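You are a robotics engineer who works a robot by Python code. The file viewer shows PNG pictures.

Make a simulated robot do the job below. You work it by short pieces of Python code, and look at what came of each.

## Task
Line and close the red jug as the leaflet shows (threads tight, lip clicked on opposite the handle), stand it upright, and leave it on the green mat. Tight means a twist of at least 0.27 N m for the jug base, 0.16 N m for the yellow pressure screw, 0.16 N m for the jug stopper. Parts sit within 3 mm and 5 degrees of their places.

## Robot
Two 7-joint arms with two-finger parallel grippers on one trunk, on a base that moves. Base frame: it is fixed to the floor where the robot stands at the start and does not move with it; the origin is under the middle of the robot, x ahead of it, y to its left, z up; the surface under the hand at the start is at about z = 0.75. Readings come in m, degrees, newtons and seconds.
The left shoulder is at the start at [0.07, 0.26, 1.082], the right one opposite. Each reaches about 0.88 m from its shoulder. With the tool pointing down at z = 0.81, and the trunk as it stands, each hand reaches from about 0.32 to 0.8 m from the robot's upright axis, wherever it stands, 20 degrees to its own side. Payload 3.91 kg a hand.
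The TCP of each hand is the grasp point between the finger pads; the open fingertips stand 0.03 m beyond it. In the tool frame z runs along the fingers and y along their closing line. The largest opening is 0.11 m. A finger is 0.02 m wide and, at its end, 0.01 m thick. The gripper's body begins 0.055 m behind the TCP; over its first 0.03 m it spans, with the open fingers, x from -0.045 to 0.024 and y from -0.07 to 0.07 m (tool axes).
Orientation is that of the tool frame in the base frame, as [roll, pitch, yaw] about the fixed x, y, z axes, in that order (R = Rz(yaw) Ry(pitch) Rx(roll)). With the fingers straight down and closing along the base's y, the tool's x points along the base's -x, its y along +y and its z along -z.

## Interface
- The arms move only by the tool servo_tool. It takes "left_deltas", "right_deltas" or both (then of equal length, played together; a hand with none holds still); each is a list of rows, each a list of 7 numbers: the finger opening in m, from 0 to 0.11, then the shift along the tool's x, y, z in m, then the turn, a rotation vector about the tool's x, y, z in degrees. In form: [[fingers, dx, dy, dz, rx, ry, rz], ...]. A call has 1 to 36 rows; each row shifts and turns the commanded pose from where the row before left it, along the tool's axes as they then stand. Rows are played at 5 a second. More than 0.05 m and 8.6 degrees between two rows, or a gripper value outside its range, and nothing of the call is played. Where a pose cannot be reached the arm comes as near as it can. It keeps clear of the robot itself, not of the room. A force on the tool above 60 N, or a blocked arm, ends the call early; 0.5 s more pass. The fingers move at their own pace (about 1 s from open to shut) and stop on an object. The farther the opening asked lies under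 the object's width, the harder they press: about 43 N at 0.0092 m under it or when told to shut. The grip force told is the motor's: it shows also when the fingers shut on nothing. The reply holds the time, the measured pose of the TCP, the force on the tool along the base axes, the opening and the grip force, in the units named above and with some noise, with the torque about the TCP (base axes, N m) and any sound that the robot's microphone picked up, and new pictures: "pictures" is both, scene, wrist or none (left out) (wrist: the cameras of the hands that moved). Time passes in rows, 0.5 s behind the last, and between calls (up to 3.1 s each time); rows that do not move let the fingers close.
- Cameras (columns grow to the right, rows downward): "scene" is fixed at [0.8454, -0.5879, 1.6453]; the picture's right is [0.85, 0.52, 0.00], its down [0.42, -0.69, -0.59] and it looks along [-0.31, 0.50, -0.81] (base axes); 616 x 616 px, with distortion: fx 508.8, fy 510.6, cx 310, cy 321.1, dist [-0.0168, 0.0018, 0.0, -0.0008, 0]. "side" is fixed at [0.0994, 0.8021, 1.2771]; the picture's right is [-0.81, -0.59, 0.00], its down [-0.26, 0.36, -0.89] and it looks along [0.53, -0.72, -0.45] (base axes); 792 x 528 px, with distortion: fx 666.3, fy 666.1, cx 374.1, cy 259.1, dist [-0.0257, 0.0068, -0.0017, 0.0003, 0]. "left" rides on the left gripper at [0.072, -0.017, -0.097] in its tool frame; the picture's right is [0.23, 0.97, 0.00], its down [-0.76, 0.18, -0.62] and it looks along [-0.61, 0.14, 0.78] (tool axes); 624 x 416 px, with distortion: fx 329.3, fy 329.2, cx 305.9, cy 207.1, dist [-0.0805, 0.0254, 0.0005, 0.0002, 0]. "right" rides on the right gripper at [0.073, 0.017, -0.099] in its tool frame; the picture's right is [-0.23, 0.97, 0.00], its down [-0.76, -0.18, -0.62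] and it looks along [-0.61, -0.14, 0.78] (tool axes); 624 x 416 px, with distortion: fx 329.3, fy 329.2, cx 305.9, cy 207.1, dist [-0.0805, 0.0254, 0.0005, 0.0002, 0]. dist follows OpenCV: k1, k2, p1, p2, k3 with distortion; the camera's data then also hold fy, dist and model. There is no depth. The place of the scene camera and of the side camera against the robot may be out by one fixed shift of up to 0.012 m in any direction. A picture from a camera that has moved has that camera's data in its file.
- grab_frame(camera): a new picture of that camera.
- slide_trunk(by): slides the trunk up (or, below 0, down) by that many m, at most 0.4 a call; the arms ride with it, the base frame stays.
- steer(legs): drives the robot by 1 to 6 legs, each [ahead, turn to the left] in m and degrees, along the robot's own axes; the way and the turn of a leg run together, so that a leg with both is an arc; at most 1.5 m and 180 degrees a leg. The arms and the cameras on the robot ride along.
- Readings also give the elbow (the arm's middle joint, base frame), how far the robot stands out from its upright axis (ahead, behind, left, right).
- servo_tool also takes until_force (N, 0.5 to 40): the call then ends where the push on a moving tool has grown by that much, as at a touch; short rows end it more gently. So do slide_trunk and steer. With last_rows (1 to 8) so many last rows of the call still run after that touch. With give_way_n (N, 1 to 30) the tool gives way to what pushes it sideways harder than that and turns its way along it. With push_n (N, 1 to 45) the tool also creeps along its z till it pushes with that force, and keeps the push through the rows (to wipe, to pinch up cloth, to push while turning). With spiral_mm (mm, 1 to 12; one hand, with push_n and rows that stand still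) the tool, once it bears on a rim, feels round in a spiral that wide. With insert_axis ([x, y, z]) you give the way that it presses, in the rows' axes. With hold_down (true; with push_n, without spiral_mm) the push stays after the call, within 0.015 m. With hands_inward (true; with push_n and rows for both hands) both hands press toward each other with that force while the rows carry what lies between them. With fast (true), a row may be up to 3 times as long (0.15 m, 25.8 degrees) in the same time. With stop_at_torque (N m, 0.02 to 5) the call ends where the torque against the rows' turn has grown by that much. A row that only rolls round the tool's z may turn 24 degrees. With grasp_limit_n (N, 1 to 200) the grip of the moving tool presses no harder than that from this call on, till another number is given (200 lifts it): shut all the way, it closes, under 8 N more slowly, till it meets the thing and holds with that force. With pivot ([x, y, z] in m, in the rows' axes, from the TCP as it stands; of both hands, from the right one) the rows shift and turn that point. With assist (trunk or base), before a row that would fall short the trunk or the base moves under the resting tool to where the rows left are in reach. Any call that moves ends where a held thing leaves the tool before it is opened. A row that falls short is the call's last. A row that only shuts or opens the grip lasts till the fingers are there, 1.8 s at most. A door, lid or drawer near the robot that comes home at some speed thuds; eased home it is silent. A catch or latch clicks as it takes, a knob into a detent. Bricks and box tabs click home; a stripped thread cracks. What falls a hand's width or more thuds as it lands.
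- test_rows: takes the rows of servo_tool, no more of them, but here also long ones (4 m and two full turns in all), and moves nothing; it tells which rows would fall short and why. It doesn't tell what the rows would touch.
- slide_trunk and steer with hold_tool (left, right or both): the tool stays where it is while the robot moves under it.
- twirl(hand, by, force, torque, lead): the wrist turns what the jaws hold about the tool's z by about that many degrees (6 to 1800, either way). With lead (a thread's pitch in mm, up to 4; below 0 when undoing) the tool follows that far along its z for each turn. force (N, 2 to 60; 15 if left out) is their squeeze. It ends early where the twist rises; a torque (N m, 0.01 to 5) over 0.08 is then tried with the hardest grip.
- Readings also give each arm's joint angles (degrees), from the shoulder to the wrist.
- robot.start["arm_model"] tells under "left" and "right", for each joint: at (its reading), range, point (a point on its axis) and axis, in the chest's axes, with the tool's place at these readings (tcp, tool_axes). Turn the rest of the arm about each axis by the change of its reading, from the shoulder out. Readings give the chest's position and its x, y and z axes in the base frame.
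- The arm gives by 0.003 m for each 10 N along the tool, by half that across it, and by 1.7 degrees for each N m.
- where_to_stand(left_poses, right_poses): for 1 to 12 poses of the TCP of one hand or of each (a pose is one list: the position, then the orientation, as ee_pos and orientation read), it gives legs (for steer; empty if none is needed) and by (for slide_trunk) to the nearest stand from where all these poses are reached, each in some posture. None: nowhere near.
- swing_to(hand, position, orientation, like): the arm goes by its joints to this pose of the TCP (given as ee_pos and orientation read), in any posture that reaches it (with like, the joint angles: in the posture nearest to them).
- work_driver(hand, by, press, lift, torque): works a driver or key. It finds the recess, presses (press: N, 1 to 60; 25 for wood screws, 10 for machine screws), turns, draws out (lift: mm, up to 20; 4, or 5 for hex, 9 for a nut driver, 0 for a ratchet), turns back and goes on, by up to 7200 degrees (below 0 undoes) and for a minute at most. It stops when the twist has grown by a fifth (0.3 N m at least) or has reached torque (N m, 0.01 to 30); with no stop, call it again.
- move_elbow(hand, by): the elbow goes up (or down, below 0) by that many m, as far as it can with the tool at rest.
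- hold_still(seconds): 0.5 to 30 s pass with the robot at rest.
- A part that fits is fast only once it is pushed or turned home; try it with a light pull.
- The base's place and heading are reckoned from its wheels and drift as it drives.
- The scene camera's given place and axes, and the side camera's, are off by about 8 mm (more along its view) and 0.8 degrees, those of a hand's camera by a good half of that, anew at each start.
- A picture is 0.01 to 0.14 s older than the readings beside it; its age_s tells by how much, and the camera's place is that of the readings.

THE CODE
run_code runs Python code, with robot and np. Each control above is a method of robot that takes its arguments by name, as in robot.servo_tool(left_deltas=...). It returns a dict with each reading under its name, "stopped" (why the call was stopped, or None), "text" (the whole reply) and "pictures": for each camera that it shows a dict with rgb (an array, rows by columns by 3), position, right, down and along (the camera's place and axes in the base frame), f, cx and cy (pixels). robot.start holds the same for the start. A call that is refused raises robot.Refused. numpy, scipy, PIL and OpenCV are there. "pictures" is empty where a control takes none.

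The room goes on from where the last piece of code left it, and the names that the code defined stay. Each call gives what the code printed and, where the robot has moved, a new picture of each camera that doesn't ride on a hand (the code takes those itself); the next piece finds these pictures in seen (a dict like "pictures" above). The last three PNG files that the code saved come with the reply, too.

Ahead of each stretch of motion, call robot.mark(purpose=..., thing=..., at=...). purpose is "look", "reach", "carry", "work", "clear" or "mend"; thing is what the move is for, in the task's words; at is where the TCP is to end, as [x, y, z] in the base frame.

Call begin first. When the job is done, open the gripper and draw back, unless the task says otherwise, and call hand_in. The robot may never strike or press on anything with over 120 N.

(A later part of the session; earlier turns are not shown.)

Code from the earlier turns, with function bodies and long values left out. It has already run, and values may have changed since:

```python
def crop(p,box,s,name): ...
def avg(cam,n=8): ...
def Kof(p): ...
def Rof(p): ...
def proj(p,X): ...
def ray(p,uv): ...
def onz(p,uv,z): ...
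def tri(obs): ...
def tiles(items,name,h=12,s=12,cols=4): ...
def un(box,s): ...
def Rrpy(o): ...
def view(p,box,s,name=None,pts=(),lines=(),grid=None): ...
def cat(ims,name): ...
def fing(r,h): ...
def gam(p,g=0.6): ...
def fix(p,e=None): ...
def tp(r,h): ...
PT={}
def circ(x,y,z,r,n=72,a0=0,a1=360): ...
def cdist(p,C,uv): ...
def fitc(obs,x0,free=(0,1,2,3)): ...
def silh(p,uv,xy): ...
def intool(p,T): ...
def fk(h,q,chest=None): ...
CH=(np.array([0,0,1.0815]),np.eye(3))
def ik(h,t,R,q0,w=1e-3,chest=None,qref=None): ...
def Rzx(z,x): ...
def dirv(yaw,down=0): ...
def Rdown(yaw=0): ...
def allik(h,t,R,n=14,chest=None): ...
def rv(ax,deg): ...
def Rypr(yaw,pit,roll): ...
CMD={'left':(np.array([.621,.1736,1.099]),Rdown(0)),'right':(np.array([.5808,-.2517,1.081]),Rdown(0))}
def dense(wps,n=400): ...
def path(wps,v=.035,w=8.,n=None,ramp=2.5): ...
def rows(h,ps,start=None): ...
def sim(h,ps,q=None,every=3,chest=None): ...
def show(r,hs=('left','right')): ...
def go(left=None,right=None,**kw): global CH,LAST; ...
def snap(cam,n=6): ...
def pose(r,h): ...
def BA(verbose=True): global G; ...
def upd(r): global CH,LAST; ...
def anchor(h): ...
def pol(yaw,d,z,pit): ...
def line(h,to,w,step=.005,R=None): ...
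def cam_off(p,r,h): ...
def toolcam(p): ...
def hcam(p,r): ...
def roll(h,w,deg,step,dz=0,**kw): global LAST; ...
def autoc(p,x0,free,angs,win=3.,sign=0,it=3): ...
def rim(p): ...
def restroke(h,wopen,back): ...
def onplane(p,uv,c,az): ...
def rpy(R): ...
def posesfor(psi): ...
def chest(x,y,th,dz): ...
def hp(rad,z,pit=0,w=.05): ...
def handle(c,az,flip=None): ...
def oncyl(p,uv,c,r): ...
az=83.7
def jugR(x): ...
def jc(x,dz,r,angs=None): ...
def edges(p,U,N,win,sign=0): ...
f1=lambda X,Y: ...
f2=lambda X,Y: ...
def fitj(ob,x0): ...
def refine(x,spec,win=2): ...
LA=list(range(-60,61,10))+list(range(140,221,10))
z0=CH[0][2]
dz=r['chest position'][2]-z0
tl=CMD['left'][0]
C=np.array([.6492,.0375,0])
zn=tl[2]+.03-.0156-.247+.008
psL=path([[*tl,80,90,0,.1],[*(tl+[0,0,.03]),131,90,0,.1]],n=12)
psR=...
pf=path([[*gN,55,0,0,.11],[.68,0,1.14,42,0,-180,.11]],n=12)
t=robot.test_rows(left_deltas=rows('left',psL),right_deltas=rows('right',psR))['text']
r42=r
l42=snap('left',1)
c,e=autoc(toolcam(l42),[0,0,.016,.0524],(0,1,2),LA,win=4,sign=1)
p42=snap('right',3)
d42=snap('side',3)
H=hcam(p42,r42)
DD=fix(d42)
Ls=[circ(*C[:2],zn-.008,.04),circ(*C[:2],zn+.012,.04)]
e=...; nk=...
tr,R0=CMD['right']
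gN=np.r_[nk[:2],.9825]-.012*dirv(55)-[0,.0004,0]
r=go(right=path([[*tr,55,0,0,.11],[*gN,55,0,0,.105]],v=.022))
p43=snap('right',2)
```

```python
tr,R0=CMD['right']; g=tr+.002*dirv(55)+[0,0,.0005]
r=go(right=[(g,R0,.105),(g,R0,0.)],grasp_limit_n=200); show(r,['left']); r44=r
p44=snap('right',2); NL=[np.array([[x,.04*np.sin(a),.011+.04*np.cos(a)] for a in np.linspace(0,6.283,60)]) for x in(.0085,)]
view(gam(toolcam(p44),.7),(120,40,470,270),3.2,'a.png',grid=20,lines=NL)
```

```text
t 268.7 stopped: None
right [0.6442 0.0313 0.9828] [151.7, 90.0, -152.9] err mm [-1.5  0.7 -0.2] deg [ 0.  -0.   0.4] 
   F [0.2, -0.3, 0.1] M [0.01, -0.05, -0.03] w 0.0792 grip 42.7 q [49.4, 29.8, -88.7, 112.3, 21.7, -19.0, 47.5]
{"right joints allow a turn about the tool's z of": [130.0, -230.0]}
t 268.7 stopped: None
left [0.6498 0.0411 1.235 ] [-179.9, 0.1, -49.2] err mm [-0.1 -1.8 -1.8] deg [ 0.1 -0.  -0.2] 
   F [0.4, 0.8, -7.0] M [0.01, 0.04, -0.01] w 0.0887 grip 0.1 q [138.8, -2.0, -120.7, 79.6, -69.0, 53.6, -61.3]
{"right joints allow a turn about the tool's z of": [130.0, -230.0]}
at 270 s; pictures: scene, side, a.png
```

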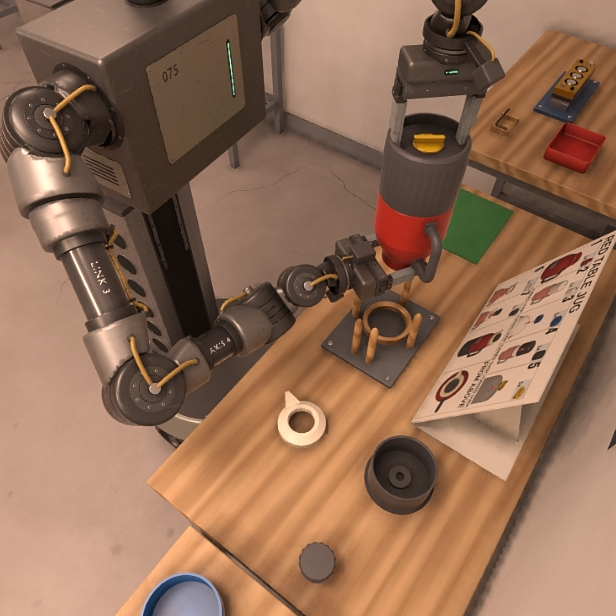

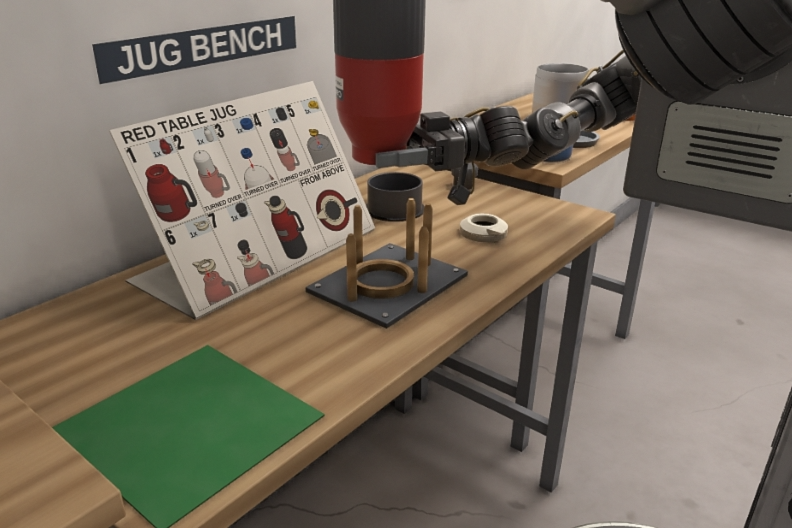

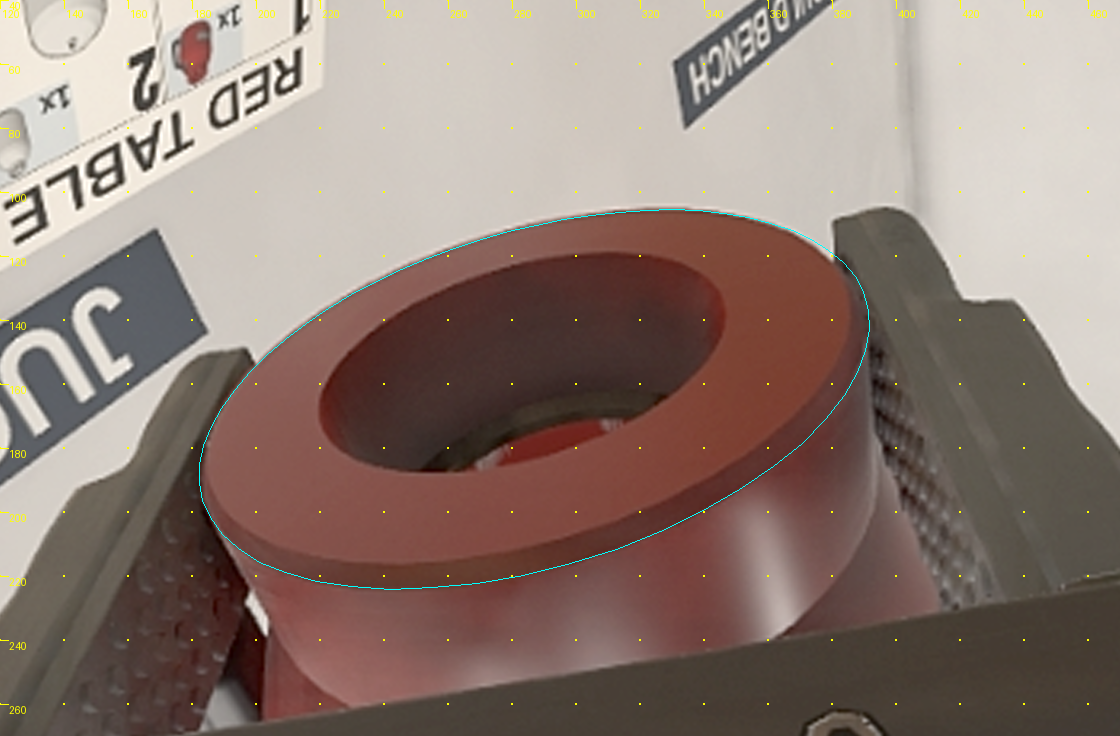

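```python
tl,R0=CMD['left']
robot.mark(purpose='clear',thing='red jug',at=[.51,.43,1.25])
r=go(left=[(tl,R0,.074)]); show(r,['right'])
l45=snap('left',2); c,e=autoc(toolcam(l45),[0.001,0,.018,.0524],(0,1,2),LA,win=4,sign=1); print(c,e)
view(gam(toolcam(l45),.7),(150,20,460,290),2.5,'a.png',lines=[circ(*c)])
psL=path([[*tl,131,90,0,.074],[tl[0],tl[1],1.268,131,90,0,.074],[.63,.13,1.285,133,90,0,.074],[.51,.43,1.25,140,90,0,.074]])
t=robot.test_rows(left_deltas=rows('left',psL))['text']; print(t)
for p in psL[:6]: print(p[0])
if t.startswith('every') and e<.6 and np.linalg.norm(c[:2])<.004:
    r=go(left=psL); show(r,['right'])
    p45=snap('right',2); view(gam(toolcam(p45),.7),(120,40,470,270),3.2,'b.png',grid=20,lines=NL)
```

```text
t 270.8 stopped: None
left [0.6495 0.0418 1.2381] [-179.9, 0.0, -49.2] err mm [-0.4 -1.1  1.3] deg [ 0.1 -0.1 -0.2] 
   F [0.3, 0.3, 0.2] M [0.02, -0.01, 0.03] w 0.0736 grip 0.0 q [139.1, -1.9, -120.6, 79.6, -69.1, 53.7, -61.4]
{'left_mean force': [0.14, -0.16, 0.01], 'right_mean force': [-0.05, 0.07, -0.13], "left joints allow a turn about the tool's z of": [130.0, -240.0]}
t 270.8 stopped: None
right [0.6446 0.0302 0.9809] [162.6, 89.7, -142.1] err mm [-1.1 -0.4 -2.1] deg [-0.2  0.2  0.3] 
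   F [0.5, 0.5, -0.4] M [-0.04, 0.03, 0.0] w 0.0792 grip 43.2 q [49.4, 29.8, -88.8, 112.3, 21.5, -19.1, 47.7]
{'left_mean force': [0.14, -0.16, 0.01], 'right_mean force': [-0.05, 0.07, -0.13], "left joints allow a turn about the tool's z of": [130.0, -240.0]}
[ 0.0022 -0.0009  0.0194  0.0524] 0.19
left hand would fall short: row 16 (row 16: joint 1, 3, 5 at its end (1 is at the shoulder); short by 0.005 m and 0.0 degrees; another posture of the arm reaches the last pose; with assist the robot looks for a place from which the rows are in reach)
[0.6499 0.0429 1.2435]
[0.6499 0.0429 1.2634]
[0.6447 0.0675 1.2791]
[0.6376 0.0996 1.2835]
[0.6295 0.1317 1.285 ]
[0.6203 0.1636 1.285 ]
at 271 s; pictures: scene, side, a.png
```

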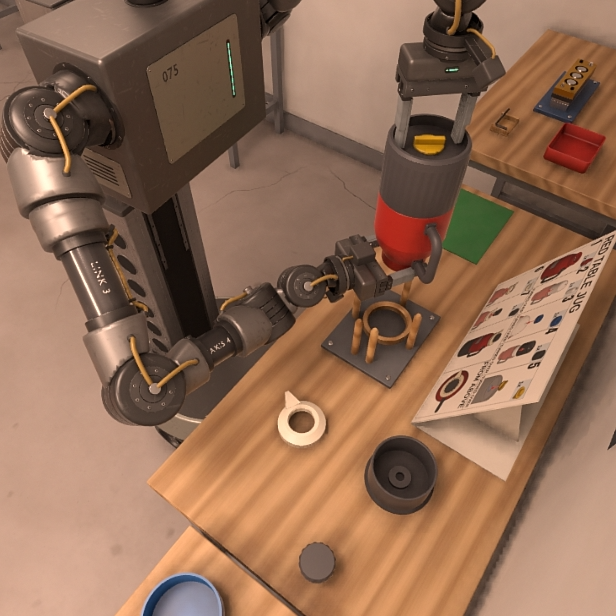

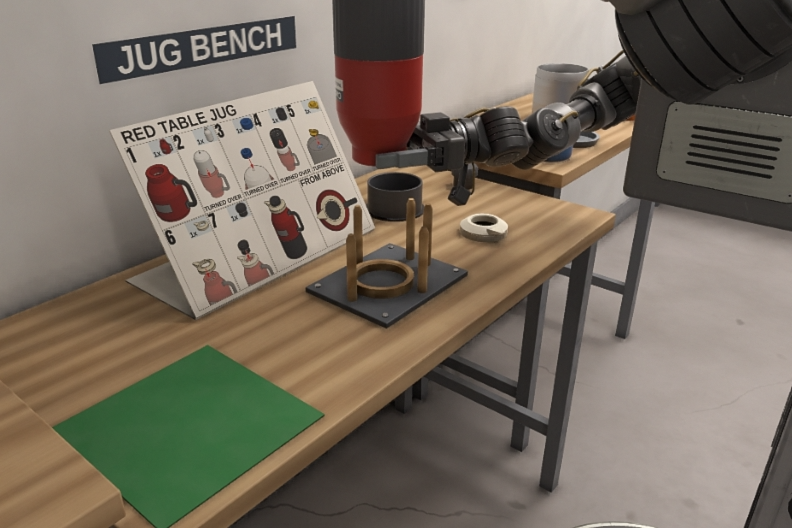

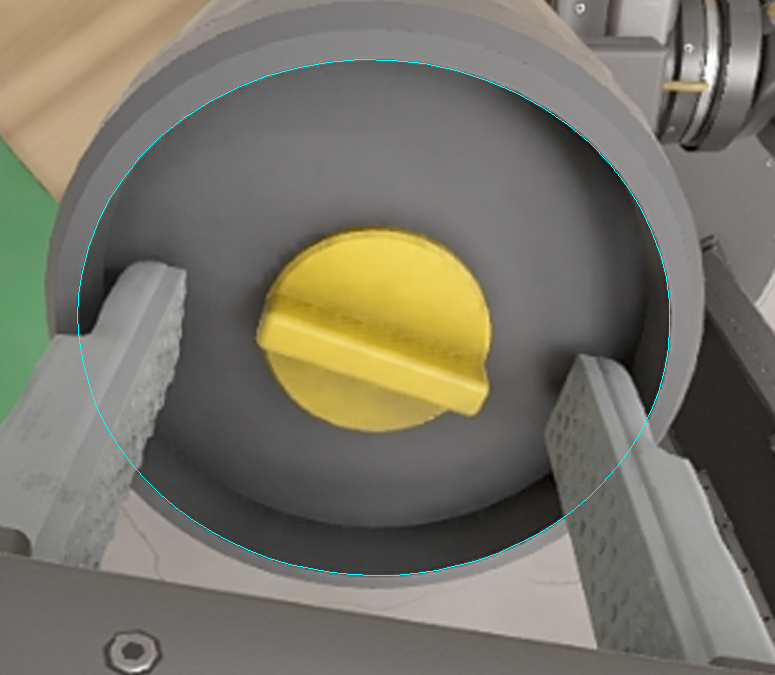

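```python
psL=path([[*tl,131,90,0,.074],[tl[0],tl[1],1.268,131,90,0,.074],[.63,.13,1.285,133,90,0,.074],[.535,.43,1.23,140,90,0,.074]])
t=robot.test_rows(left_deltas=rows('left',psL))['text']; print(t); assert t.startswith('every')
robot.mark(purpose='clear',thing='red jug',at=[.535,.43,1.23])
r=go(left=psL)
tr,R0=CMD['right']; e1=np.array([.74,-.048,1.15])-.011*dirv(35); mid=tr+.6*(e1-tr); mid[2]=1.115
pf=path([[*tr,55,0,0,0],[*mid,43,0,-108,0],[*e1,35,0,-180,0]],n=36,ramp=5)
t=robot.test_rows(right_deltas=rows('right',pf))['text']; print(t); sim('right',pf,every=5)
p45=snap('right',2); view(gam(toolcam(p45),.7),(120,40,470,270),2.5,'b.png',grid=20,lines=NL)
```

```text
every row is in reach
t 274.7 stopped: None
left [0.5356 0.4296 1.2318] [-180.0, -0.1, -40.3] err mm [ 0.6 -0.4  1.8] deg [-0.1 -0.1 -0.3] 
   F [0.1, -0.4, -0.2] M [0.0, -0.02, 0.02] w 0.0736 grip 0.0 q [163.0, 46.1, -145.0, 110.8, -82.9, 42.4, -86.4]
{"left joints allow a turn about the tool's z of": [80.0, -250.0]}
every row is in reach
0 [0.646 0.03  0.984] [ 50.  30. -89. 113.  22. -19.  47.] 0.0 0.0 [ 0.46 -0.42  1.    0.51 -0.2   0.97]
5 [0.655 0.021 1.015] [ 54.  31. -89. 116.  22. -24.  30.] 0.0 0.0 [ 0.47 -0.43  1.02  0.52 -0.2   0.99]
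10 [0.669 0.007 1.056] [ 60.  33. -90. 119.  22. -31.   5.] 0.0 0.0 [ 0.49 -0.44  1.06  0.53 -0.21  1.03]
15 [ 0.683 -0.006  1.09 ] [ 66.  34. -91. 121.  22. -36. -20.] 0.0 0.0 [ 0.5  -0.45  1.09  0.54 -0.22  1.07]
20 [ 0.697 -0.02   1.115] [ 71.  35. -93. 122.  22. -40. -45.] 0.0 0.0 [ 0.51 -0.45  1.11  0.54 -0.22  1.09]
25 [ 0.71  -0.034  1.133] [ 75.  36. -94. 122.  22. -43. -70.] 0.0 0.0 [ 0.51 -0.46  1.14  0.55 -0.23  1.11]
30 [ 0.724 -0.047  1.146] [ 79.  37. -97. 122.  22. -46. -96.] 0.0 0.0 [ 0.51 -0.46  1.16  0.56 -0.23  1.13]
35 [ 0.731 -0.054  1.15 ] [  81.   37.  -98.  121.   23.  -47. -109.] 0.0 0.0 [ 0.51 -0.46  1.17  0.56 -0.24  1.13]
at 275 s; pictures: scene, side, b.png
```

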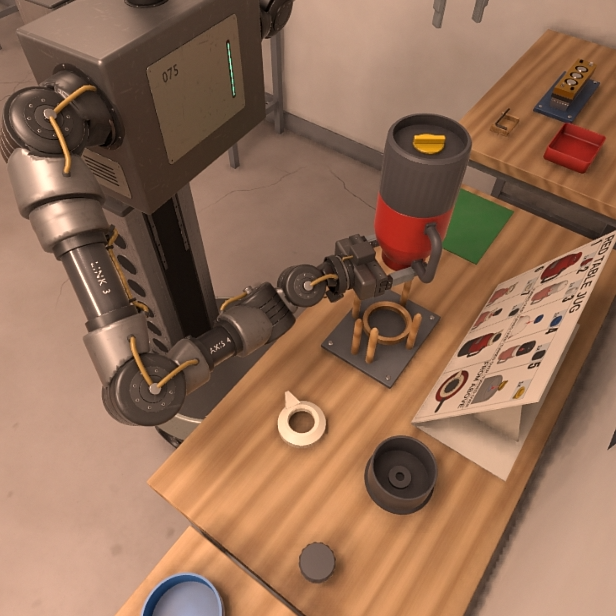

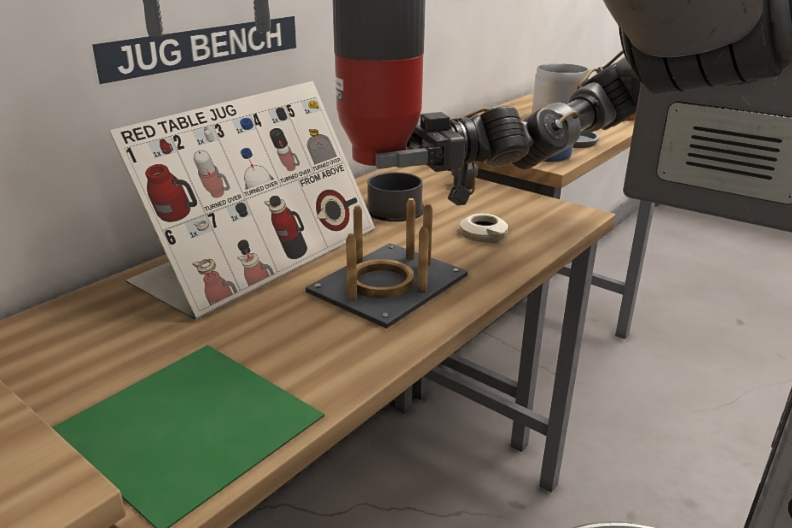

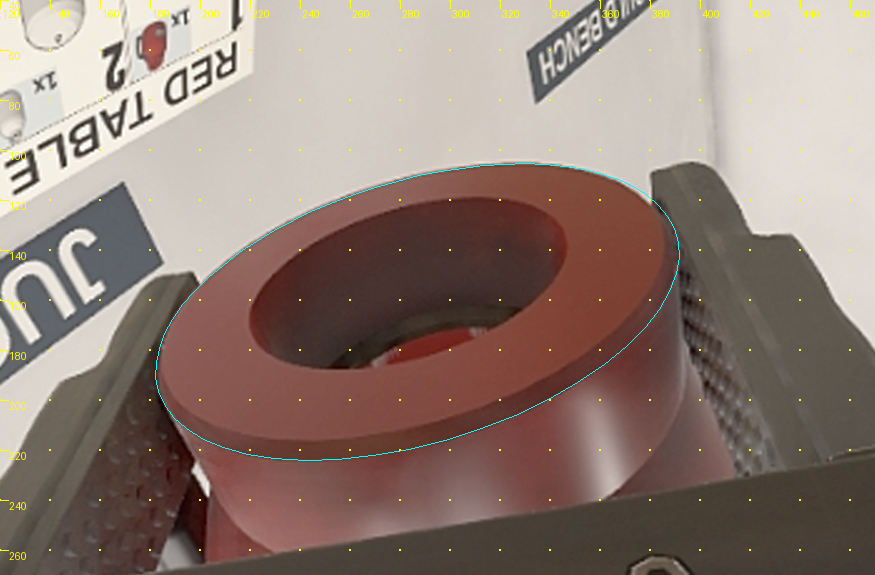

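```python
robot.mark(purpose='carry',thing='red jug',at=[.623,.41,.992])
r=go(right=pf); r46=r
p46=snap('right',2); view(gam(toolcam(p46),.7),(0,0,624,416),2,'b.png',lines=NL)
```

```text
t 282.4 stopped: None
right [ 0.7296 -0.0549  1.1491] [-92.1, -89.7, -52.7] err mm [-1.4 -0.6 -0.9] deg [0.2 0.2 0.2] 
   F [-0.5, -0.2, -7.6] M [-0.07, 0.07, 0.0] w 0.0792 grip 43.1 q [80.6, 36.9, -98.4, 121.1, 23.2, -46.7, -109.8]
{"right joints allow a turn about the tool's z of": [290.0, -70.0]}
at 282 s; pictures: scene, side, b.png
```

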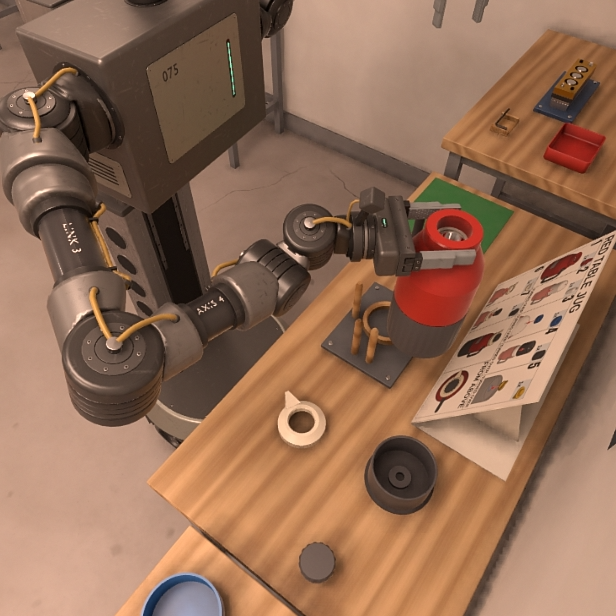

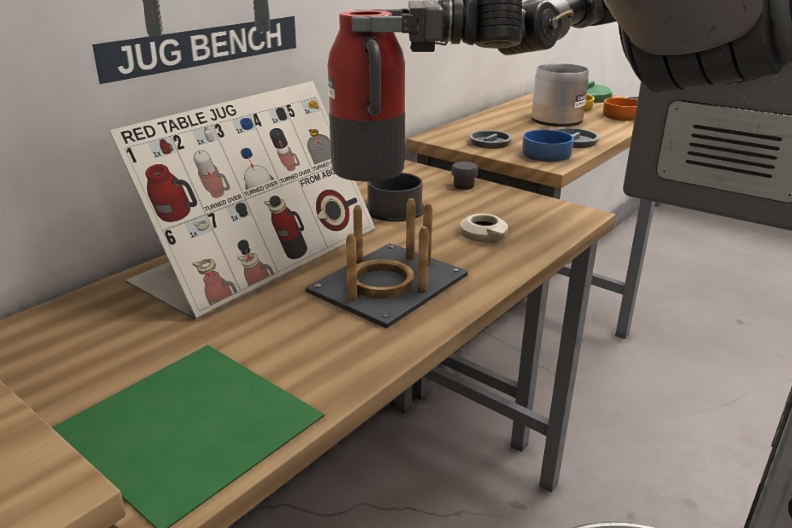

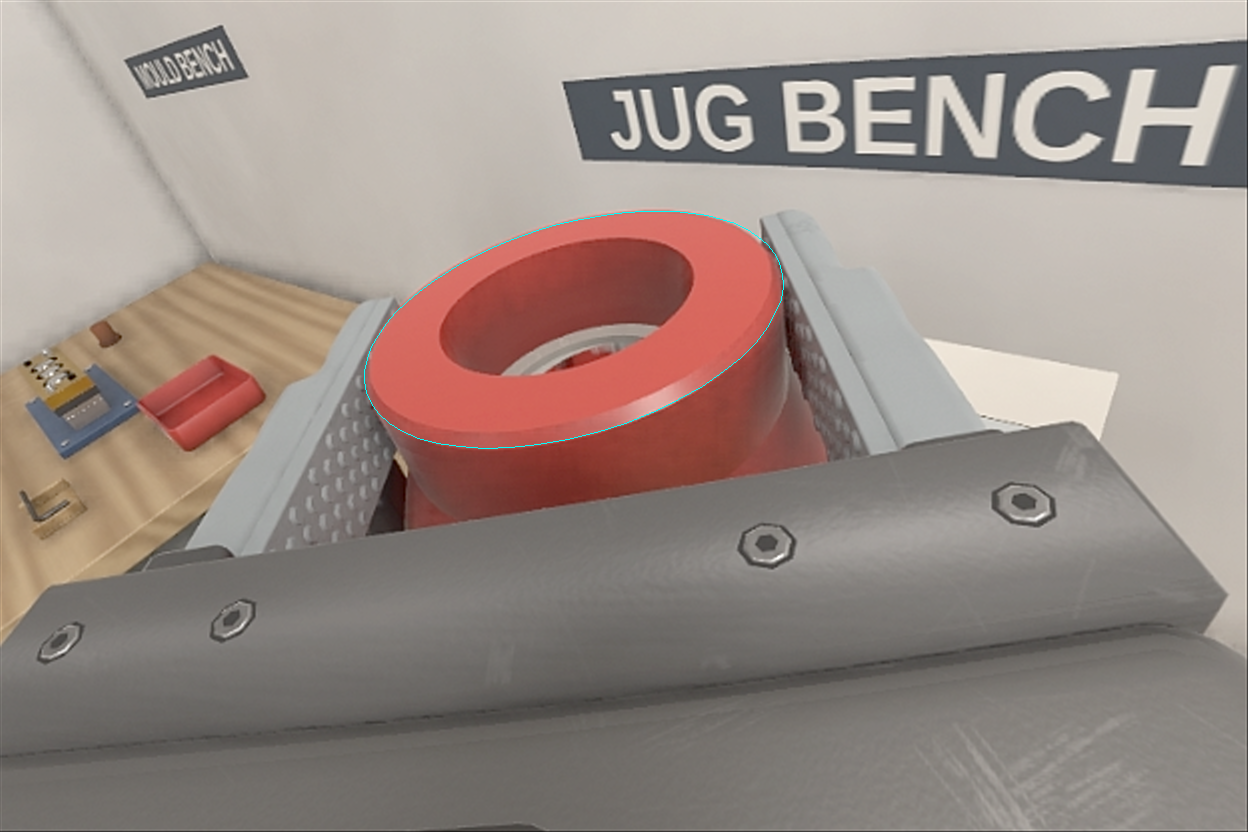

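```python
c0,A0=CH
r=robot.steer(legs=[[0,45]])
c1,A1=np.array(r['chest position']),np.array(r['chest axes']).T
print(r['text'])
print(A1)
for h in CMD: print(h,c1+A1@A0.T@(CMD[h][0]-c0), c1+A1.T@A0@(CMD[h][0]-c0), pose(r,h)[0])
```

```text
time: 285.3
left_ee_pos: [0.1196, 0.5927, 1.2302]
left_orientation: [-179.9, -0.2, 3.9]
left_force: [-0.3, 0.0, 0.6]
left_moment: [-0.02, 0.0, 0.01]
left_width: 0.0736
left_finger_force: 0.1
left_joint angles: [162.9, 46.1, -144.9, 110.8, -82.9, 42.4, -86.5]
left_elbow: [-0.1064, 0.4943, 1.4789]
right_ee_pos: [0.5957, 0.3816, 1.147]
right_orientation: [-171.4, -89.9, 70.9]
right_force: [0.5, 0.0, -6.1]
right_moment: [-0.07, 0.04, -0.01]
right_width: 0.0792
right_finger_force: 43.5
right_joint angles: [81.3, 36.9, -98.9, 121.2, 23.0, -46.9, -109.5]
right_elbow: [0.7294, -0.0613, 1.1702]
trunk travel left (down, up): [-0.734, 0.206]
robot x, y, heading: [0.1268, -0.0027, 44.3]
stands out: [0.655, 0.284, 0.605, 0.531]
chest position: [0.1289, 0.0013, 1.2231]
chest axes: [[0.7166, 0.6975, -0.0007], [-0.6975, 0.7166, -0.0006], [0.0001, 0.0009, 1.0]]
[[ 0.7166 -0.6975  0.0001]
 [ 0.6975  0.7166  0.0009]
 [-0.0007 -0.0006  1.    ]]
left [0.12   0.5921 1.2279] [0.7192 0.026  1.228 ] [0.1203 0.5929 1.23  ]
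right [0.5983 0.3817 1.1481] [ 0.5218 -0.4576  1.1475] [0.5961 0.3798 1.1481]
at 285 s; pictures: scene, side
```

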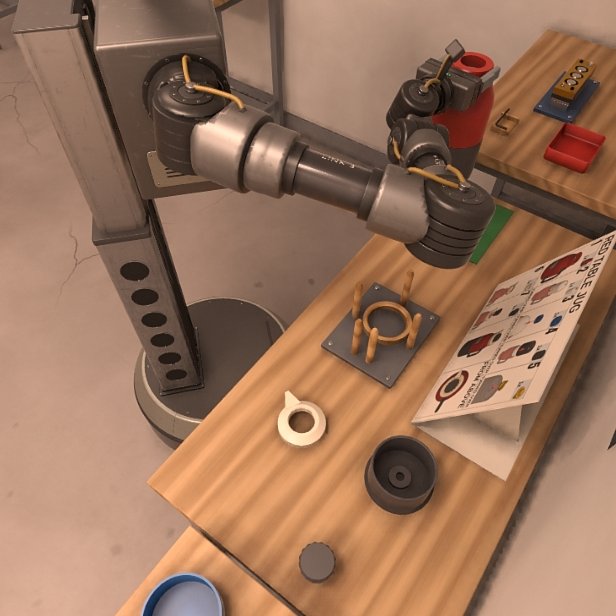

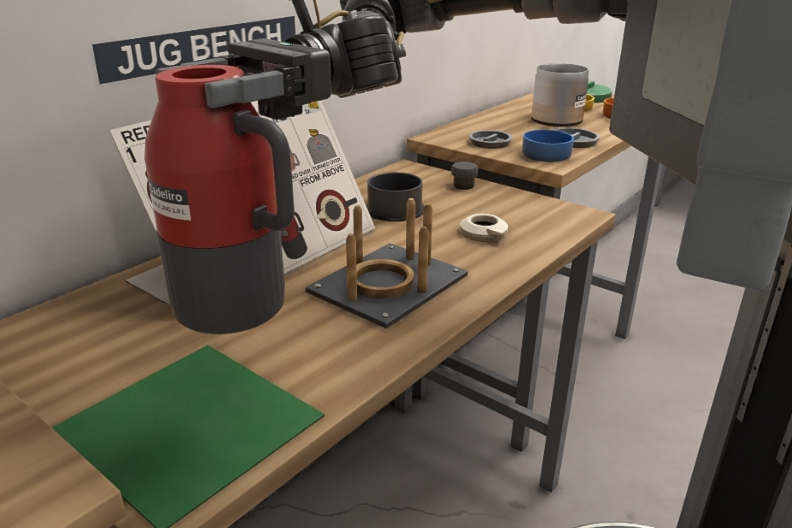

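```python
dR=rv([0,0,1],44.23)
for h in CMD: CMD[h]=(c1+dR@(CMD[h][0]-c0),dR@CMD[h][1])
upd(r); r47=r
s47=snap('scene',3); d47=snap('side',3); SS,DD=fix(s47),fix(d47)
t,R=pose(r47,'right'); m=t+R@[.0105,0,.011]; print('mouth by hand',m,'by cameras',tri([(SS,(473.5,62.5)),(DD,(198,73))]))
Ls=[circ(*m,.025),circ(*m,.038),circ(m[0],m[1],m[2]-.1485,.0603),circ(m[0],m[1],m[2]-.243,.06)]
cat([view(gam(SS,.8),(420,30,520,190),5.5,lines=Ls),view(gam(DD,.8),(130,50,320,345),3,lines=Ls)],'a.png')
LP=PT['lip'];ST=PT['stop']
for Jx in ([.62,.415],[.615,.405]):
    ps_=[(np.array([*Jx,z]),Rdown(y)) for z in(1.025,1.11) for y in(0,90,180)]+[(np.array([*LP[:2],z]),Rdown(150)) for z in(.783,.86)]+[(np.array([*ST[:2],.805]),Rdown(150))]
    print(robot.where_to_stand(right_poses=[list(map(float,[*t,*rpy(R)])) for t,R in ps_])['text'])
for z in (.783,.85,.9,.95): print(z,[q.round(0) for q in allik('right',[*LP[:2],z],Rdown(150),8)])
print([q.round(0) for q in allik('right',[.62,.415,1.11],Rdown(0),8)])
```

```text
t 285.3 stopped: None
left [0.1203 0.5929 1.23  ] [-179.9, -0.2, 3.9] err mm [0.3 0.9 2. ] deg [ 0.1 -0.2 -0.3] 
   F [-0.3, 0.0, 0.6] M [-0.02, 0.0, 0.01] w 0.0736 grip 0.1 q [162.9, 46.1, -144.9, 110.8, -82.9, 42.4, -86.5]
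right [0.5961 0.3798 1.1481] [-171.4, -89.9, 70.9] err mm [-2.2 -1.9  0.1] deg [-0.1  0.   0.3] 
   F [0.5, 0.0, -6.1] M [-0.07, 0.04, -0.01] w 0.0792 grip 43.5 q [81.3, 36.9, -98.9, 121.2, 23.0, -46.9, -109.5]
mouth by hand [0.5981 0.3906 1.1586] by cameras (array([0.599 , 0.3949, 1.1569]), [array([ 0.1, -0.1]), array([0.3, 0.2])])
legs: [[0.075, 0.0]]
by: 0.0
legs: [[0.075, 0.0]]
by: 0.0
0.783 [array([ 34.,  95., -92., 125., -36., -24.,   1.]), array([-66., 119., -28., 125.,   7., -23.,   7.]), array([-66., 119., -28., 125.,   7., -23.,   7.]), array([ 81.,  30., 131., 124.,  62., -27.,  14.]), array([ 82.,  30., 132., 124.,  60., -26.,  14.]), array([ 99.,  46., 145., 125.,  31., -24.,  10.])]
0.85 [array([  97.,  108., -124.,  133.,  -71.,  -20.,    7.]), array([  74.,  105., -110.,  133.,  -60.,  -20.,    7.]), array([-63.,  67.,  47., 133., -84., -20.,   7.]), array([-63.,  67.,  47., 133., -84., -20.,   7.]), array([-64.,  67.,  47., 133., -83., -20.,   7.]), array([ 79.,  25., 113., 133.,  84., -20.,   5.]), array([113.,  44., 132., 133.,  33., -20.,   6.])]
0.9 [array([  85.,  109., -104.,  139.,  -77.,  -12.,   13.]), array([-66., 145., -62., 138.,  46., -15.,   2.]), array([  5., 115., -59., 138., -34., -15.,   9.]), array([-16., 121., -53., 138., -16., -16.,   8.]), array([ 87.,  26., 104., 139.,  84., -12.,  -1.])]
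0.95 [array([ 70., 111., -81., 143., -78.,  -3.,  17.]), array([ 33., 116., -64., 142., -56.,  -7.,  14.]), array([-30., 139., -61., 141.,   9., -10.,   5.]), array([ -6., 129., -57., 141., -20.,  -9.,   9.]), array([ 94.,  26.,  94., 144.,  84.,  -2.,  -5.]), array([ 94.,  26.,  94., 144.,  84.,  -2.,  -5.]), array([112.,  28., 103., 142.,  60.,  -6.,  -3.]), array([152.,  42., 120., 141.,   6., -10.,   5.])]
[array([ 123.,  -12., -147.,   59.,  -43.,   58., -146.]), array([ 123.,  -12., -147.,   59.,  -43.,   58., -146.]), array([114., -23., 145.,  35.,  84.,  49., -49.]), array([114., -23., 145.,  35.,  84.,  49., -49.])]
at 285 s; pictures: scene, side, a.png
```

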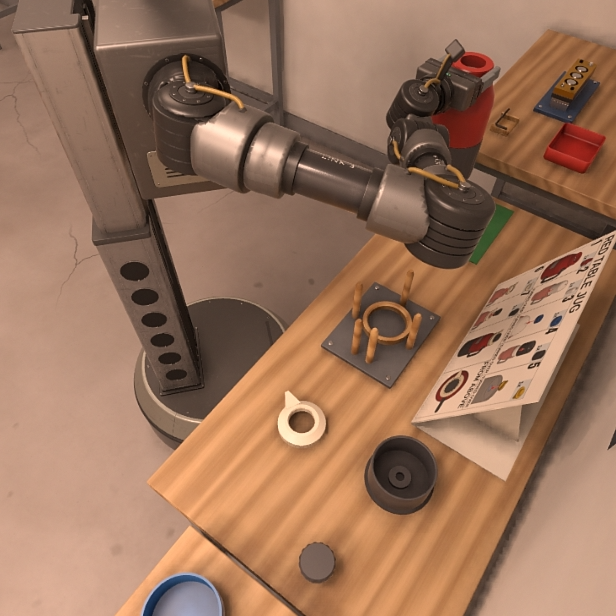

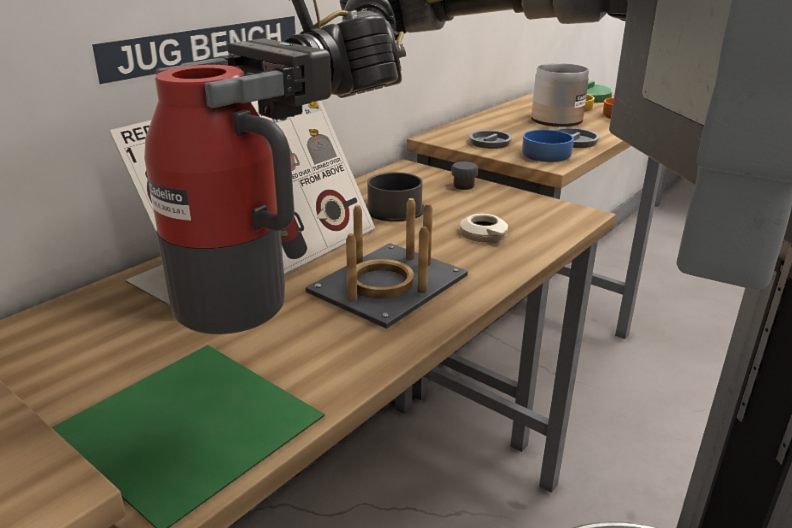

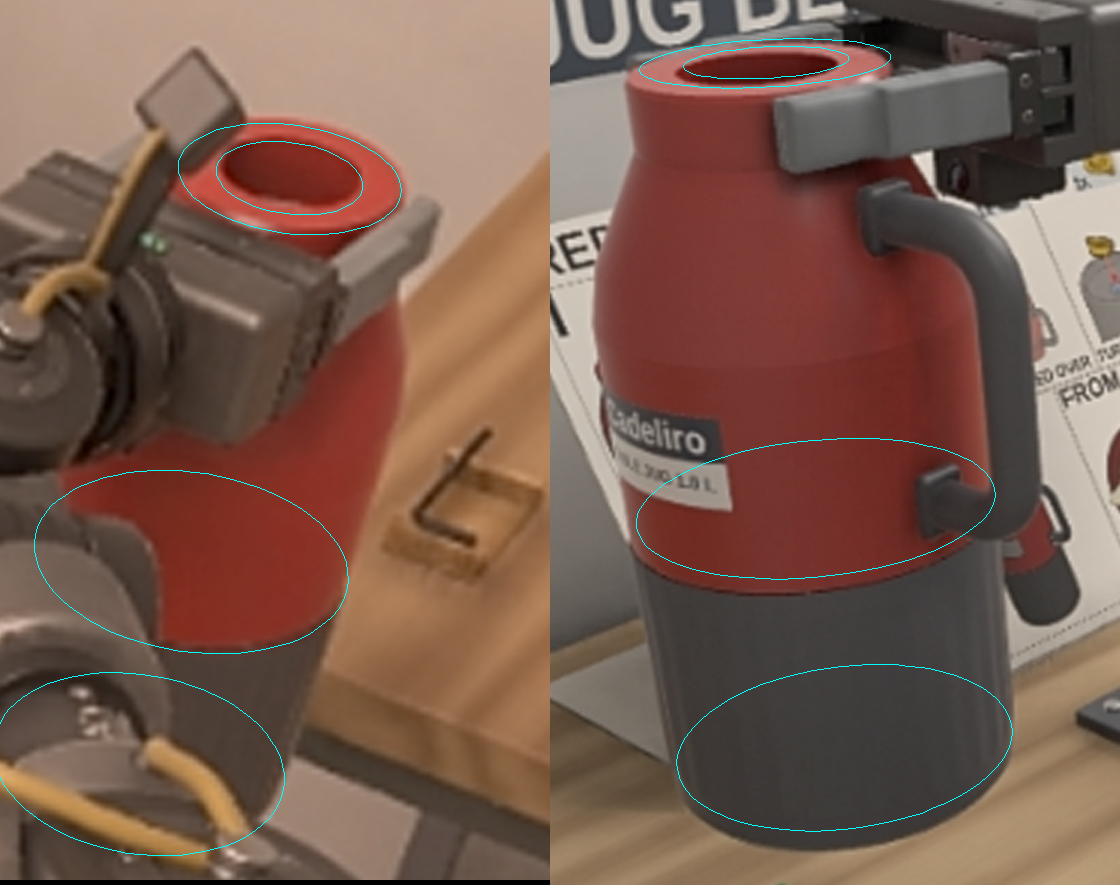

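```python
tr=CMD['right'][0]
def trial(wps,n=35):
    ps=path(wps,n=n,ramp=1); return robot.test_rows(right_deltas=rows('right',ps))['text'][:260],ps
for Jx in ([.62,.415],[.615,.40]):
    print(Jx,trial([[*tr,79.2,0,-180,0],[Jx[0],Jx[1]-.1,1.0,79.2,0,-180,0],[*Jx,1.11,79.2,90,-180,0],[*Jx,1.025,79.2,90,-180,0],[*Jx,1.06,79.2,90,-260,0],[*Jx,1.06,79.2,90,20,0]])[0])
print('spout',PT['spout'],np.degrees(np.arctan2(*(PT['spout']-LP)[1::-1])))
for roll_ in (-71,-251):
    t,ps=trial([[*tr,79.2,0,-180,0],[.615,.30,1.0,79.2,0,-180,0],[.68,.12,1.03,79.2,55,(-180+roll_)/2,0],[.70,-.12,.96,79.2,88,roll_,0],[*LP[:2],.84,79.2,90,roll_,0],[*LP[:2],.783,79.2,90,roll_,0]]); print(t); sim('right',ps,every=4)
```

```text
[0.62, 0.415] every row is in reach
[0.615, 0.4] every row is in reach
spout [ 0.5629 -0.2177  0.7826] 148.9711388125354
right hand would fall short: row 28, 29, 30, 31 (row 28: joint 3, 5 at its end (1 is at the shoulder); short by 0.028 m and 0.0 degrees; another posture of the arm reaches the last pose; with assist the robot looks for a place from which the rows are in reach)
0 [0.599 0.376 1.133] [  79.   38.  -99.  121.   27.  -46. -113.] 0.0 0.0 [ 0.73 -0.07  1.16  0.6   0.13  1.11]
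4 [0.61  0.323 1.016] [  62.   42. -104.  119.   44.  -31. -131.] 0.0 0.0 [ 0.71 -0.12  1.07  0.59  0.07  0.99]
8 [0.641 0.234 1.011] [  73.   59. -109.  130.   23.  -35. -101.] 0.0 0.0 [ 0.72 -0.22  1.15  0.63 -0.02  1.06]
12 [0.663 0.181 1.023] [ 100.   64. -115.  134.  -24.  -30.  -42.] 0.0 0.0 [ 0.72 -0.24  1.24  0.66 -0.02  1.18]
16 [0.681 0.115 1.03 ] [ 116.   65. -118.  133.  -51.  -12.   -5.] 0.0 0.0 [ 0.71 -0.25  1.29  0.67 -0.03  1.25]
20 [0.691 0.029 1.015] [ 123.   70. -121.  133.  -66.   -0.   18.] 0.0 0.0 [ 0.7  -0.29  1.29  0.68 -0.05  1.27]
24 [ 0.699 -0.079  0.979] [ 125.   78. -126.  132.  -80.    3.   32.] 0.0 0.0 [ 0.68 -0.33  1.27  0.69 -0.1   1.25]
28 [ 0.671 -0.188  0.922] [  98.   97. -106.  134.  -84.   -6.   21.] 0.0 0.0 [ 0.62 -0.42  1.21  0.68 -0.19  1.19]
32 [ 0.619 -0.251  0.831] [  93.  105. -127.  131.  -63.  -22.    4.] 0.0 0.0 [ 0.56 -0.46  1.2   0.64 -0.26  1.09]
34 [ 0.619 -0.251  0.783] [  91.   99. -140.  124.  -47.  -25.   -1.] 0.0 0.0 [ 0.59 -0.43  1.2   0.65 -0.27  1.04]
right hand would fall short: row 27, 28, 29, 30, 31 (row 27: joint 3, 5 at its end (1 is at the shoulder); short by 0.017 m and 0.0 degrees; another posture of the arm reaches the last pose; with assist the robot looks for a place from which the rows are in re
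0 [0.599 0.377 1.134] [  79.   37.  -99.  121.   26.  -46. -113.] 0.0 0.0 [ 0.73 -0.07  1.16  0.6   0.13  1.11]
4 [0.607 0.332 1.026] [  63.   41. -104.  119.   43.  -33. -130.] 0.0 0.0 [ 0.71 -0.11  1.08  0.59  0.07  1.  ]
8 [0.637 0.243 1.009] [  70.   57. -109.  129.   29.  -34. -126.] 0.0 0.0 [ 0.72 -0.2   1.14  0.63 -0.01  1.04]
12 [0.662 0.185 1.023] [  99.   64. -115.  134.  -21.  -31.  -99.] 0.0 0.0 [ 0.73 -0.24  1.24  0.66 -0.02  1.18]
16 [0.681 0.111 1.03 ] [ 117.   65. -119.  133.  -51.  -11.  -98.] 0.0 0.0 [ 0.71 -0.25  1.29  0.67 -0.03  1.26]
20 [0.693 0.005 1.009] [ 124.   71. -123.  133.  -69.    1. -121.] 0.0 0.0 [ 0.7  -0.29  1.29  0.68 -0.06  1.27]
24 [ 0.7   -0.104  0.968] [ 125.   82. -127.  131.  -82.    1. -147.] 0.0 0.0 [ 0.67 -0.35  1.25  0.7  -0.12  1.23]
28 [ 0.663 -0.199  0.914] [  91.   98. -102.  134.  -81.   -8. -161.] 0.0 0.0 [ 0.61 -0.43  1.22  0.67 -0.2   1.18]
32 [ 0.619 -0.251  0.827] [ -65.  131.  -41.  130.   21.  -22. -172.] 1.0 0.7 [ 0.73 -0.2   1.3   0.65 -0.26  1.09]
34 [ 0.619 -0.251  0.783] [ -66.  119.  -27.  125.    6.  -23. -172.] 0.9 0.6 [ 0.72 -0.26  1.27  0.65 -0.26  1.04]
at 285 s; pictures: scene, side
```

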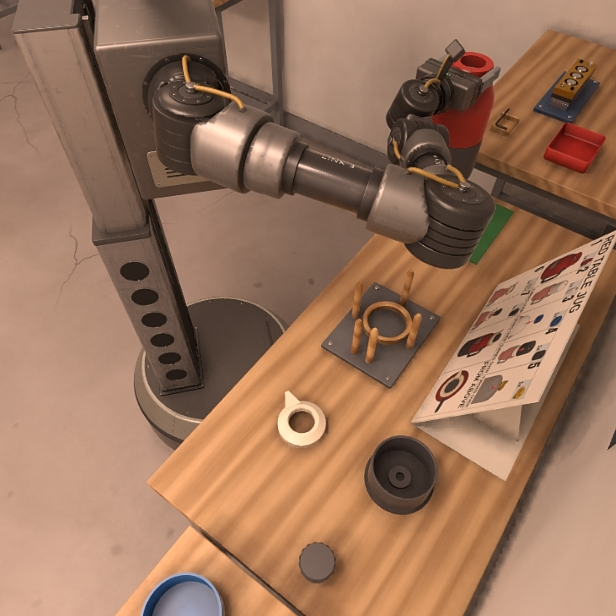

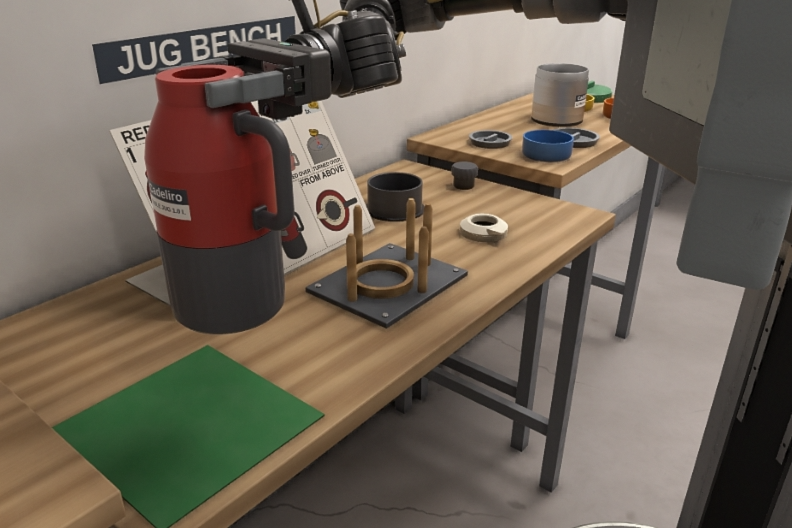

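```python
J=np.array([.622,.412,0]); psi=79.23
g=J-.011*dirv(psi)+[0,0,1.008]
robot.mark(purpose='carry',thing='red jug',at=[g[0],g[1],.992])
r=go(right=path([[*tr,psi,0,-180,0],[g[0],g[1],1.05,psi,0,-180,0],[*g,psi,0,-180,0]],v=.018,ramp=3))
if not r['stopped']:
    r=go(right=line('right',g-[0,0,.026],0,.0026),until_force=5); r48=r
s48=snap('scene',3); d48=snap('side',3); SS,DD=fix(s48),fix(d48)
t,R=pose(r48,'right'); m=t+R@[.0105,0,.011]
view(gam(DD,.8),(100,150,320,460),3.3,'a.png',lines=[circ(m[0],m[1]+.004,.753,.0565)])
```

```text
t 287.9 stopped: None
right [0.6189 0.3993 1.0084] [-144.7, -89.9, 44.2] err mm [-1.  -1.9  0.4] deg [-0.1  0.1  0.3] 
   F [-0.4, -0.2, -6.1] M [-0.06, -0.02, 0.01] w 0.0792 grip 43.0 q [65.5, 32.3, -103.3, 104.3, 38.1, -30.2, -120.9]
{"right joints allow a turn about the tool's z of": [340.0, -60.0]}
t 290.3 stopped: stopped in row 9 (right hand): the force on the tool changed by as much as was asked; the commanded pose now lies on the row's line, as far along as the tool got
right [0.6164 0.3985 0.9923] [-6.7, -89.9, -93.8] err mm [-3.5 -2.7 10.3] deg [ 0.1 -0.   0.3] 
   F [-0.1, -0.5, -3.4] M [-0.01, -0.01, -0.02] w 0.0792 grip 42.5 q [63.5, 31.7, -103.4, 102.4, 39.6, -28.2, -121.9]
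{"right joints allow a turn about the tool's z of": [340.0, -60.0], 'stopped in row 9 (right hand)': "the force on the tool changed by as much as was asked; the commanded pose now lies on the row's line, as far along as the tool got"}
at 290 s; pictures: scene, side, a.png
```

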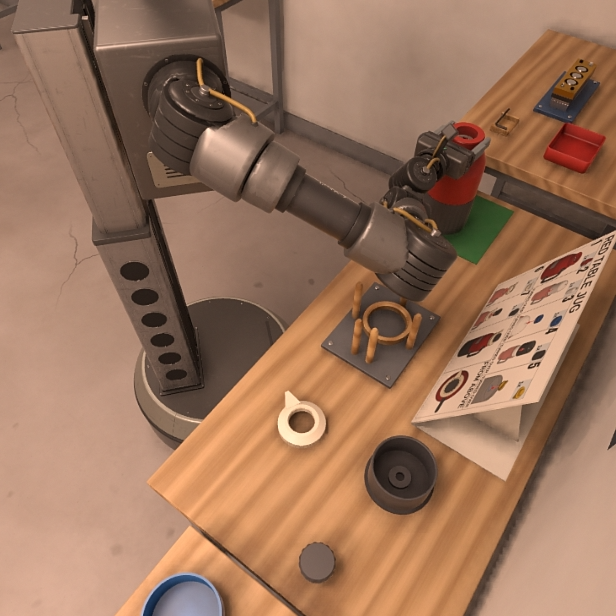

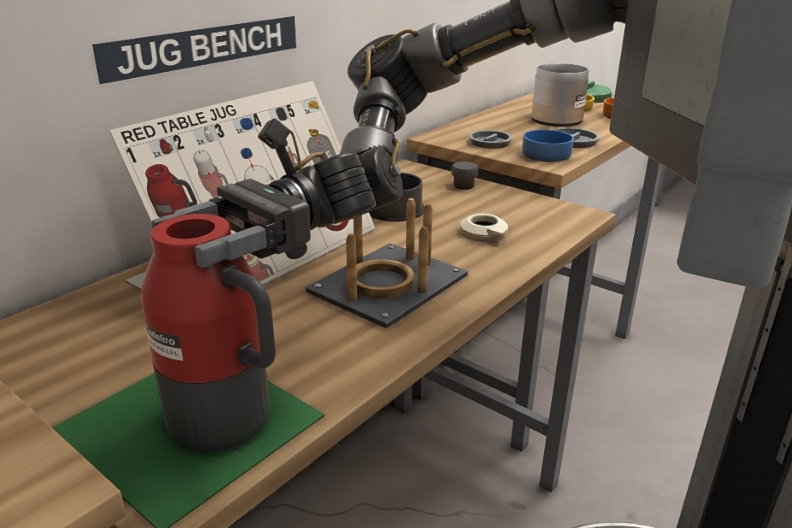

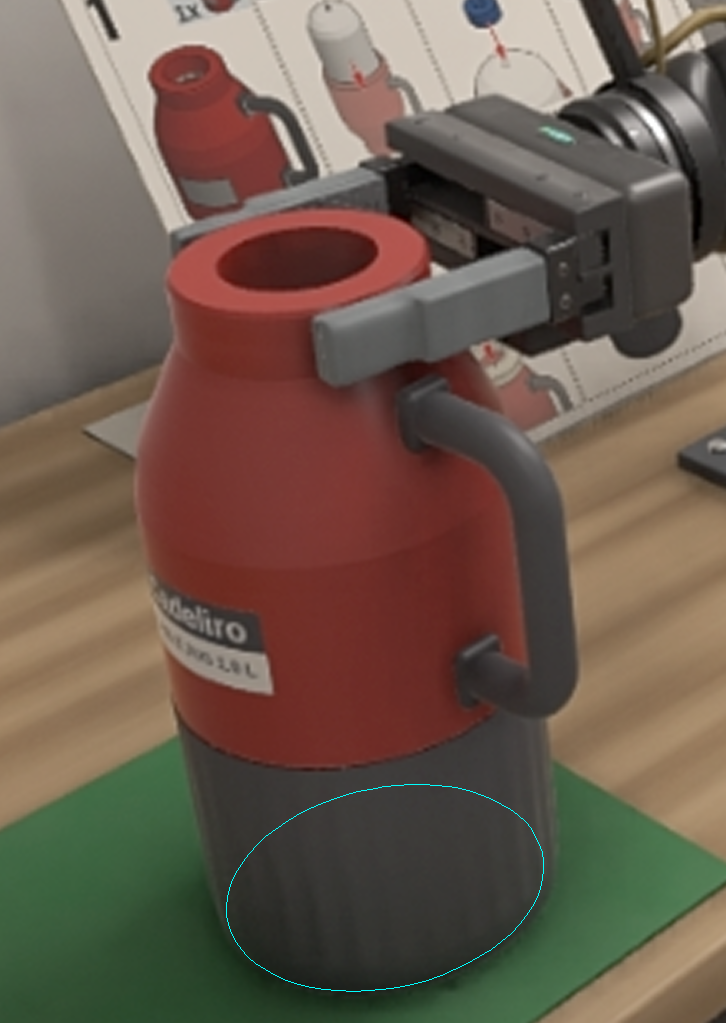

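```python
CMD['right']=(CMD['right'][0],Rypr(79.5,0,-180)); psi=79.5
tr,R0=CMD['right']; g=tr-[0,0,.0012]
robot.mark(purpose='clear',thing='red jug',at=list(g-.09*dirv(psi)))
r=go(right=[(g,R0,0),(g,R0,.11)])
b=g-.085*dirv(psi)+[0,0,.012]; rl=psi-284
for wp in ([[.70,-.06,.945],[.69,-.17,.875]],[[.71,-.06,.94],[.70,-.18,.86]]):
    ps=path([[*g,psi,0,-180,.11],[*b,psi,4,-180,.11],[.67,.14,1.0,psi,55,-188,.11],[*wp[0],psi,86,-198,.11],[*wp[1],psi,90,rl,.11],[*LP[:2],.828,psi,90,rl,.11]],v=.033)
    t=robot.test_rows(right_deltas=rows('right',ps+[(np.array([*LP[:2],.782]),ps[-1][1],.11)]))['text']; print(len(ps),t)
    if t.startswith('every'): break
sim('right',ps,every=2)
```

```text
t 291.5 stopped: None
right [0.6177 0.3984 0.9911] [-9.7, -89.7, -90.8] err mm [ 1.3 -0.1  0. ] deg [ 0.3 -0.  -0. ] 
   F [0.0, -0.1, -0.3] M [0.02, 0.02, -0.02] w 0.1102 grip 0.1 q [63.4, 31.5, -103.4, 102.0, 39.6, -28.0, -121.9]
{"right joints allow a turn about the tool's z of": [340.0, -60.0]}
27 every row is in reach
0 [0.615 0.393 0.992] [  63.   33. -104.  104.   40.  -29. -123.] 0.0 0.0 [ 0.69 -0.06  1.07  0.6   0.13  0.97]
2 [0.603 0.344 1.001] [  63.   39. -105.  115.   42.  -32. -128.] 0.0 0.0 [ 0.7  -0.1   1.07  0.59  0.09  0.98]
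4 [0.605 0.282 1.003] [  65.   48. -108.  126.   37.  -37. -127.] 0.0 0.0 [ 0.72 -0.15  1.1   0.6   0.03  1.02]
6 [0.627 0.233 1.002] [  83.   57. -114.  132.    8.  -41. -102.] 0.0 0.0 [ 0.73 -0.2   1.18  0.63 -0.    1.1 ]
8 [0.649 0.193 1.002] [ 101.   59. -120.  133.  -22.  -33.  -78.] 0.0 0.0 [ 0.73 -0.21  1.25  0.65 -0.    1.17]
10 [0.669 0.144 1.   ] [ 113.   59. -124.  132.  -41.  -19.  -70.] 0.0 0.0 [ 0.72 -0.22  1.29  0.66 -0.    1.22]
12 [0.682 0.083 0.992] [ 119.   62. -127.  131.  -53.   -9.  -72.] 0.0 0.0 [ 0.71 -0.24  1.3   0.67 -0.02  1.24]
14 [0.693 0.023 0.976] [ 122.   65. -130.  130.  -61.   -3.  -78.] 0.0 0.0 [ 0.71 -0.26  1.3   0.69 -0.04  1.24]
16 [ 0.699 -0.036  0.955] [ 123.   69. -134.  129.  -67.   -2.  -87.] 0.0 0.0 [ 0.7  -0.29  1.29  0.7  -0.06  1.22]
18 [ 0.699 -0.093  0.928] [ 123.   77. -137.  128.  -71.   -4.  -98.] 0.0 0.0 [ 0.68 -0.33  1.26  0.7  -0.1   1.19]
20 [ 0.694 -0.144  0.892] [ 121.   85. -140.  127.  -73.   -9. -110.] 0.0 0.0 [ 0.66 -0.37  1.23  0.71 -0.15  1.16]
22 [ 0.679 -0.196  0.86 ] [ 119.   96. -141.  125.  -74.  -14. -121.] 0.0 0.0 [ 0.62 -0.41  1.19  0.7  -0.2   1.12]
24 [ 0.638 -0.237  0.836] [ 116.  107. -139.  128.  -76.  -20. -128.] 0.0 0.0 [ 0.56 -0.45  1.16  0.66 -0.25  1.1 ]
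26 [ 0.619 -0.251  0.828] [ 114.  111. -138.  130.  -76.  -23. -130.] 0.0 0.0 [ 0.54 -0.46  1.15  0.65 -0.26  1.09]
at 291 s; pictures: scene, side
```

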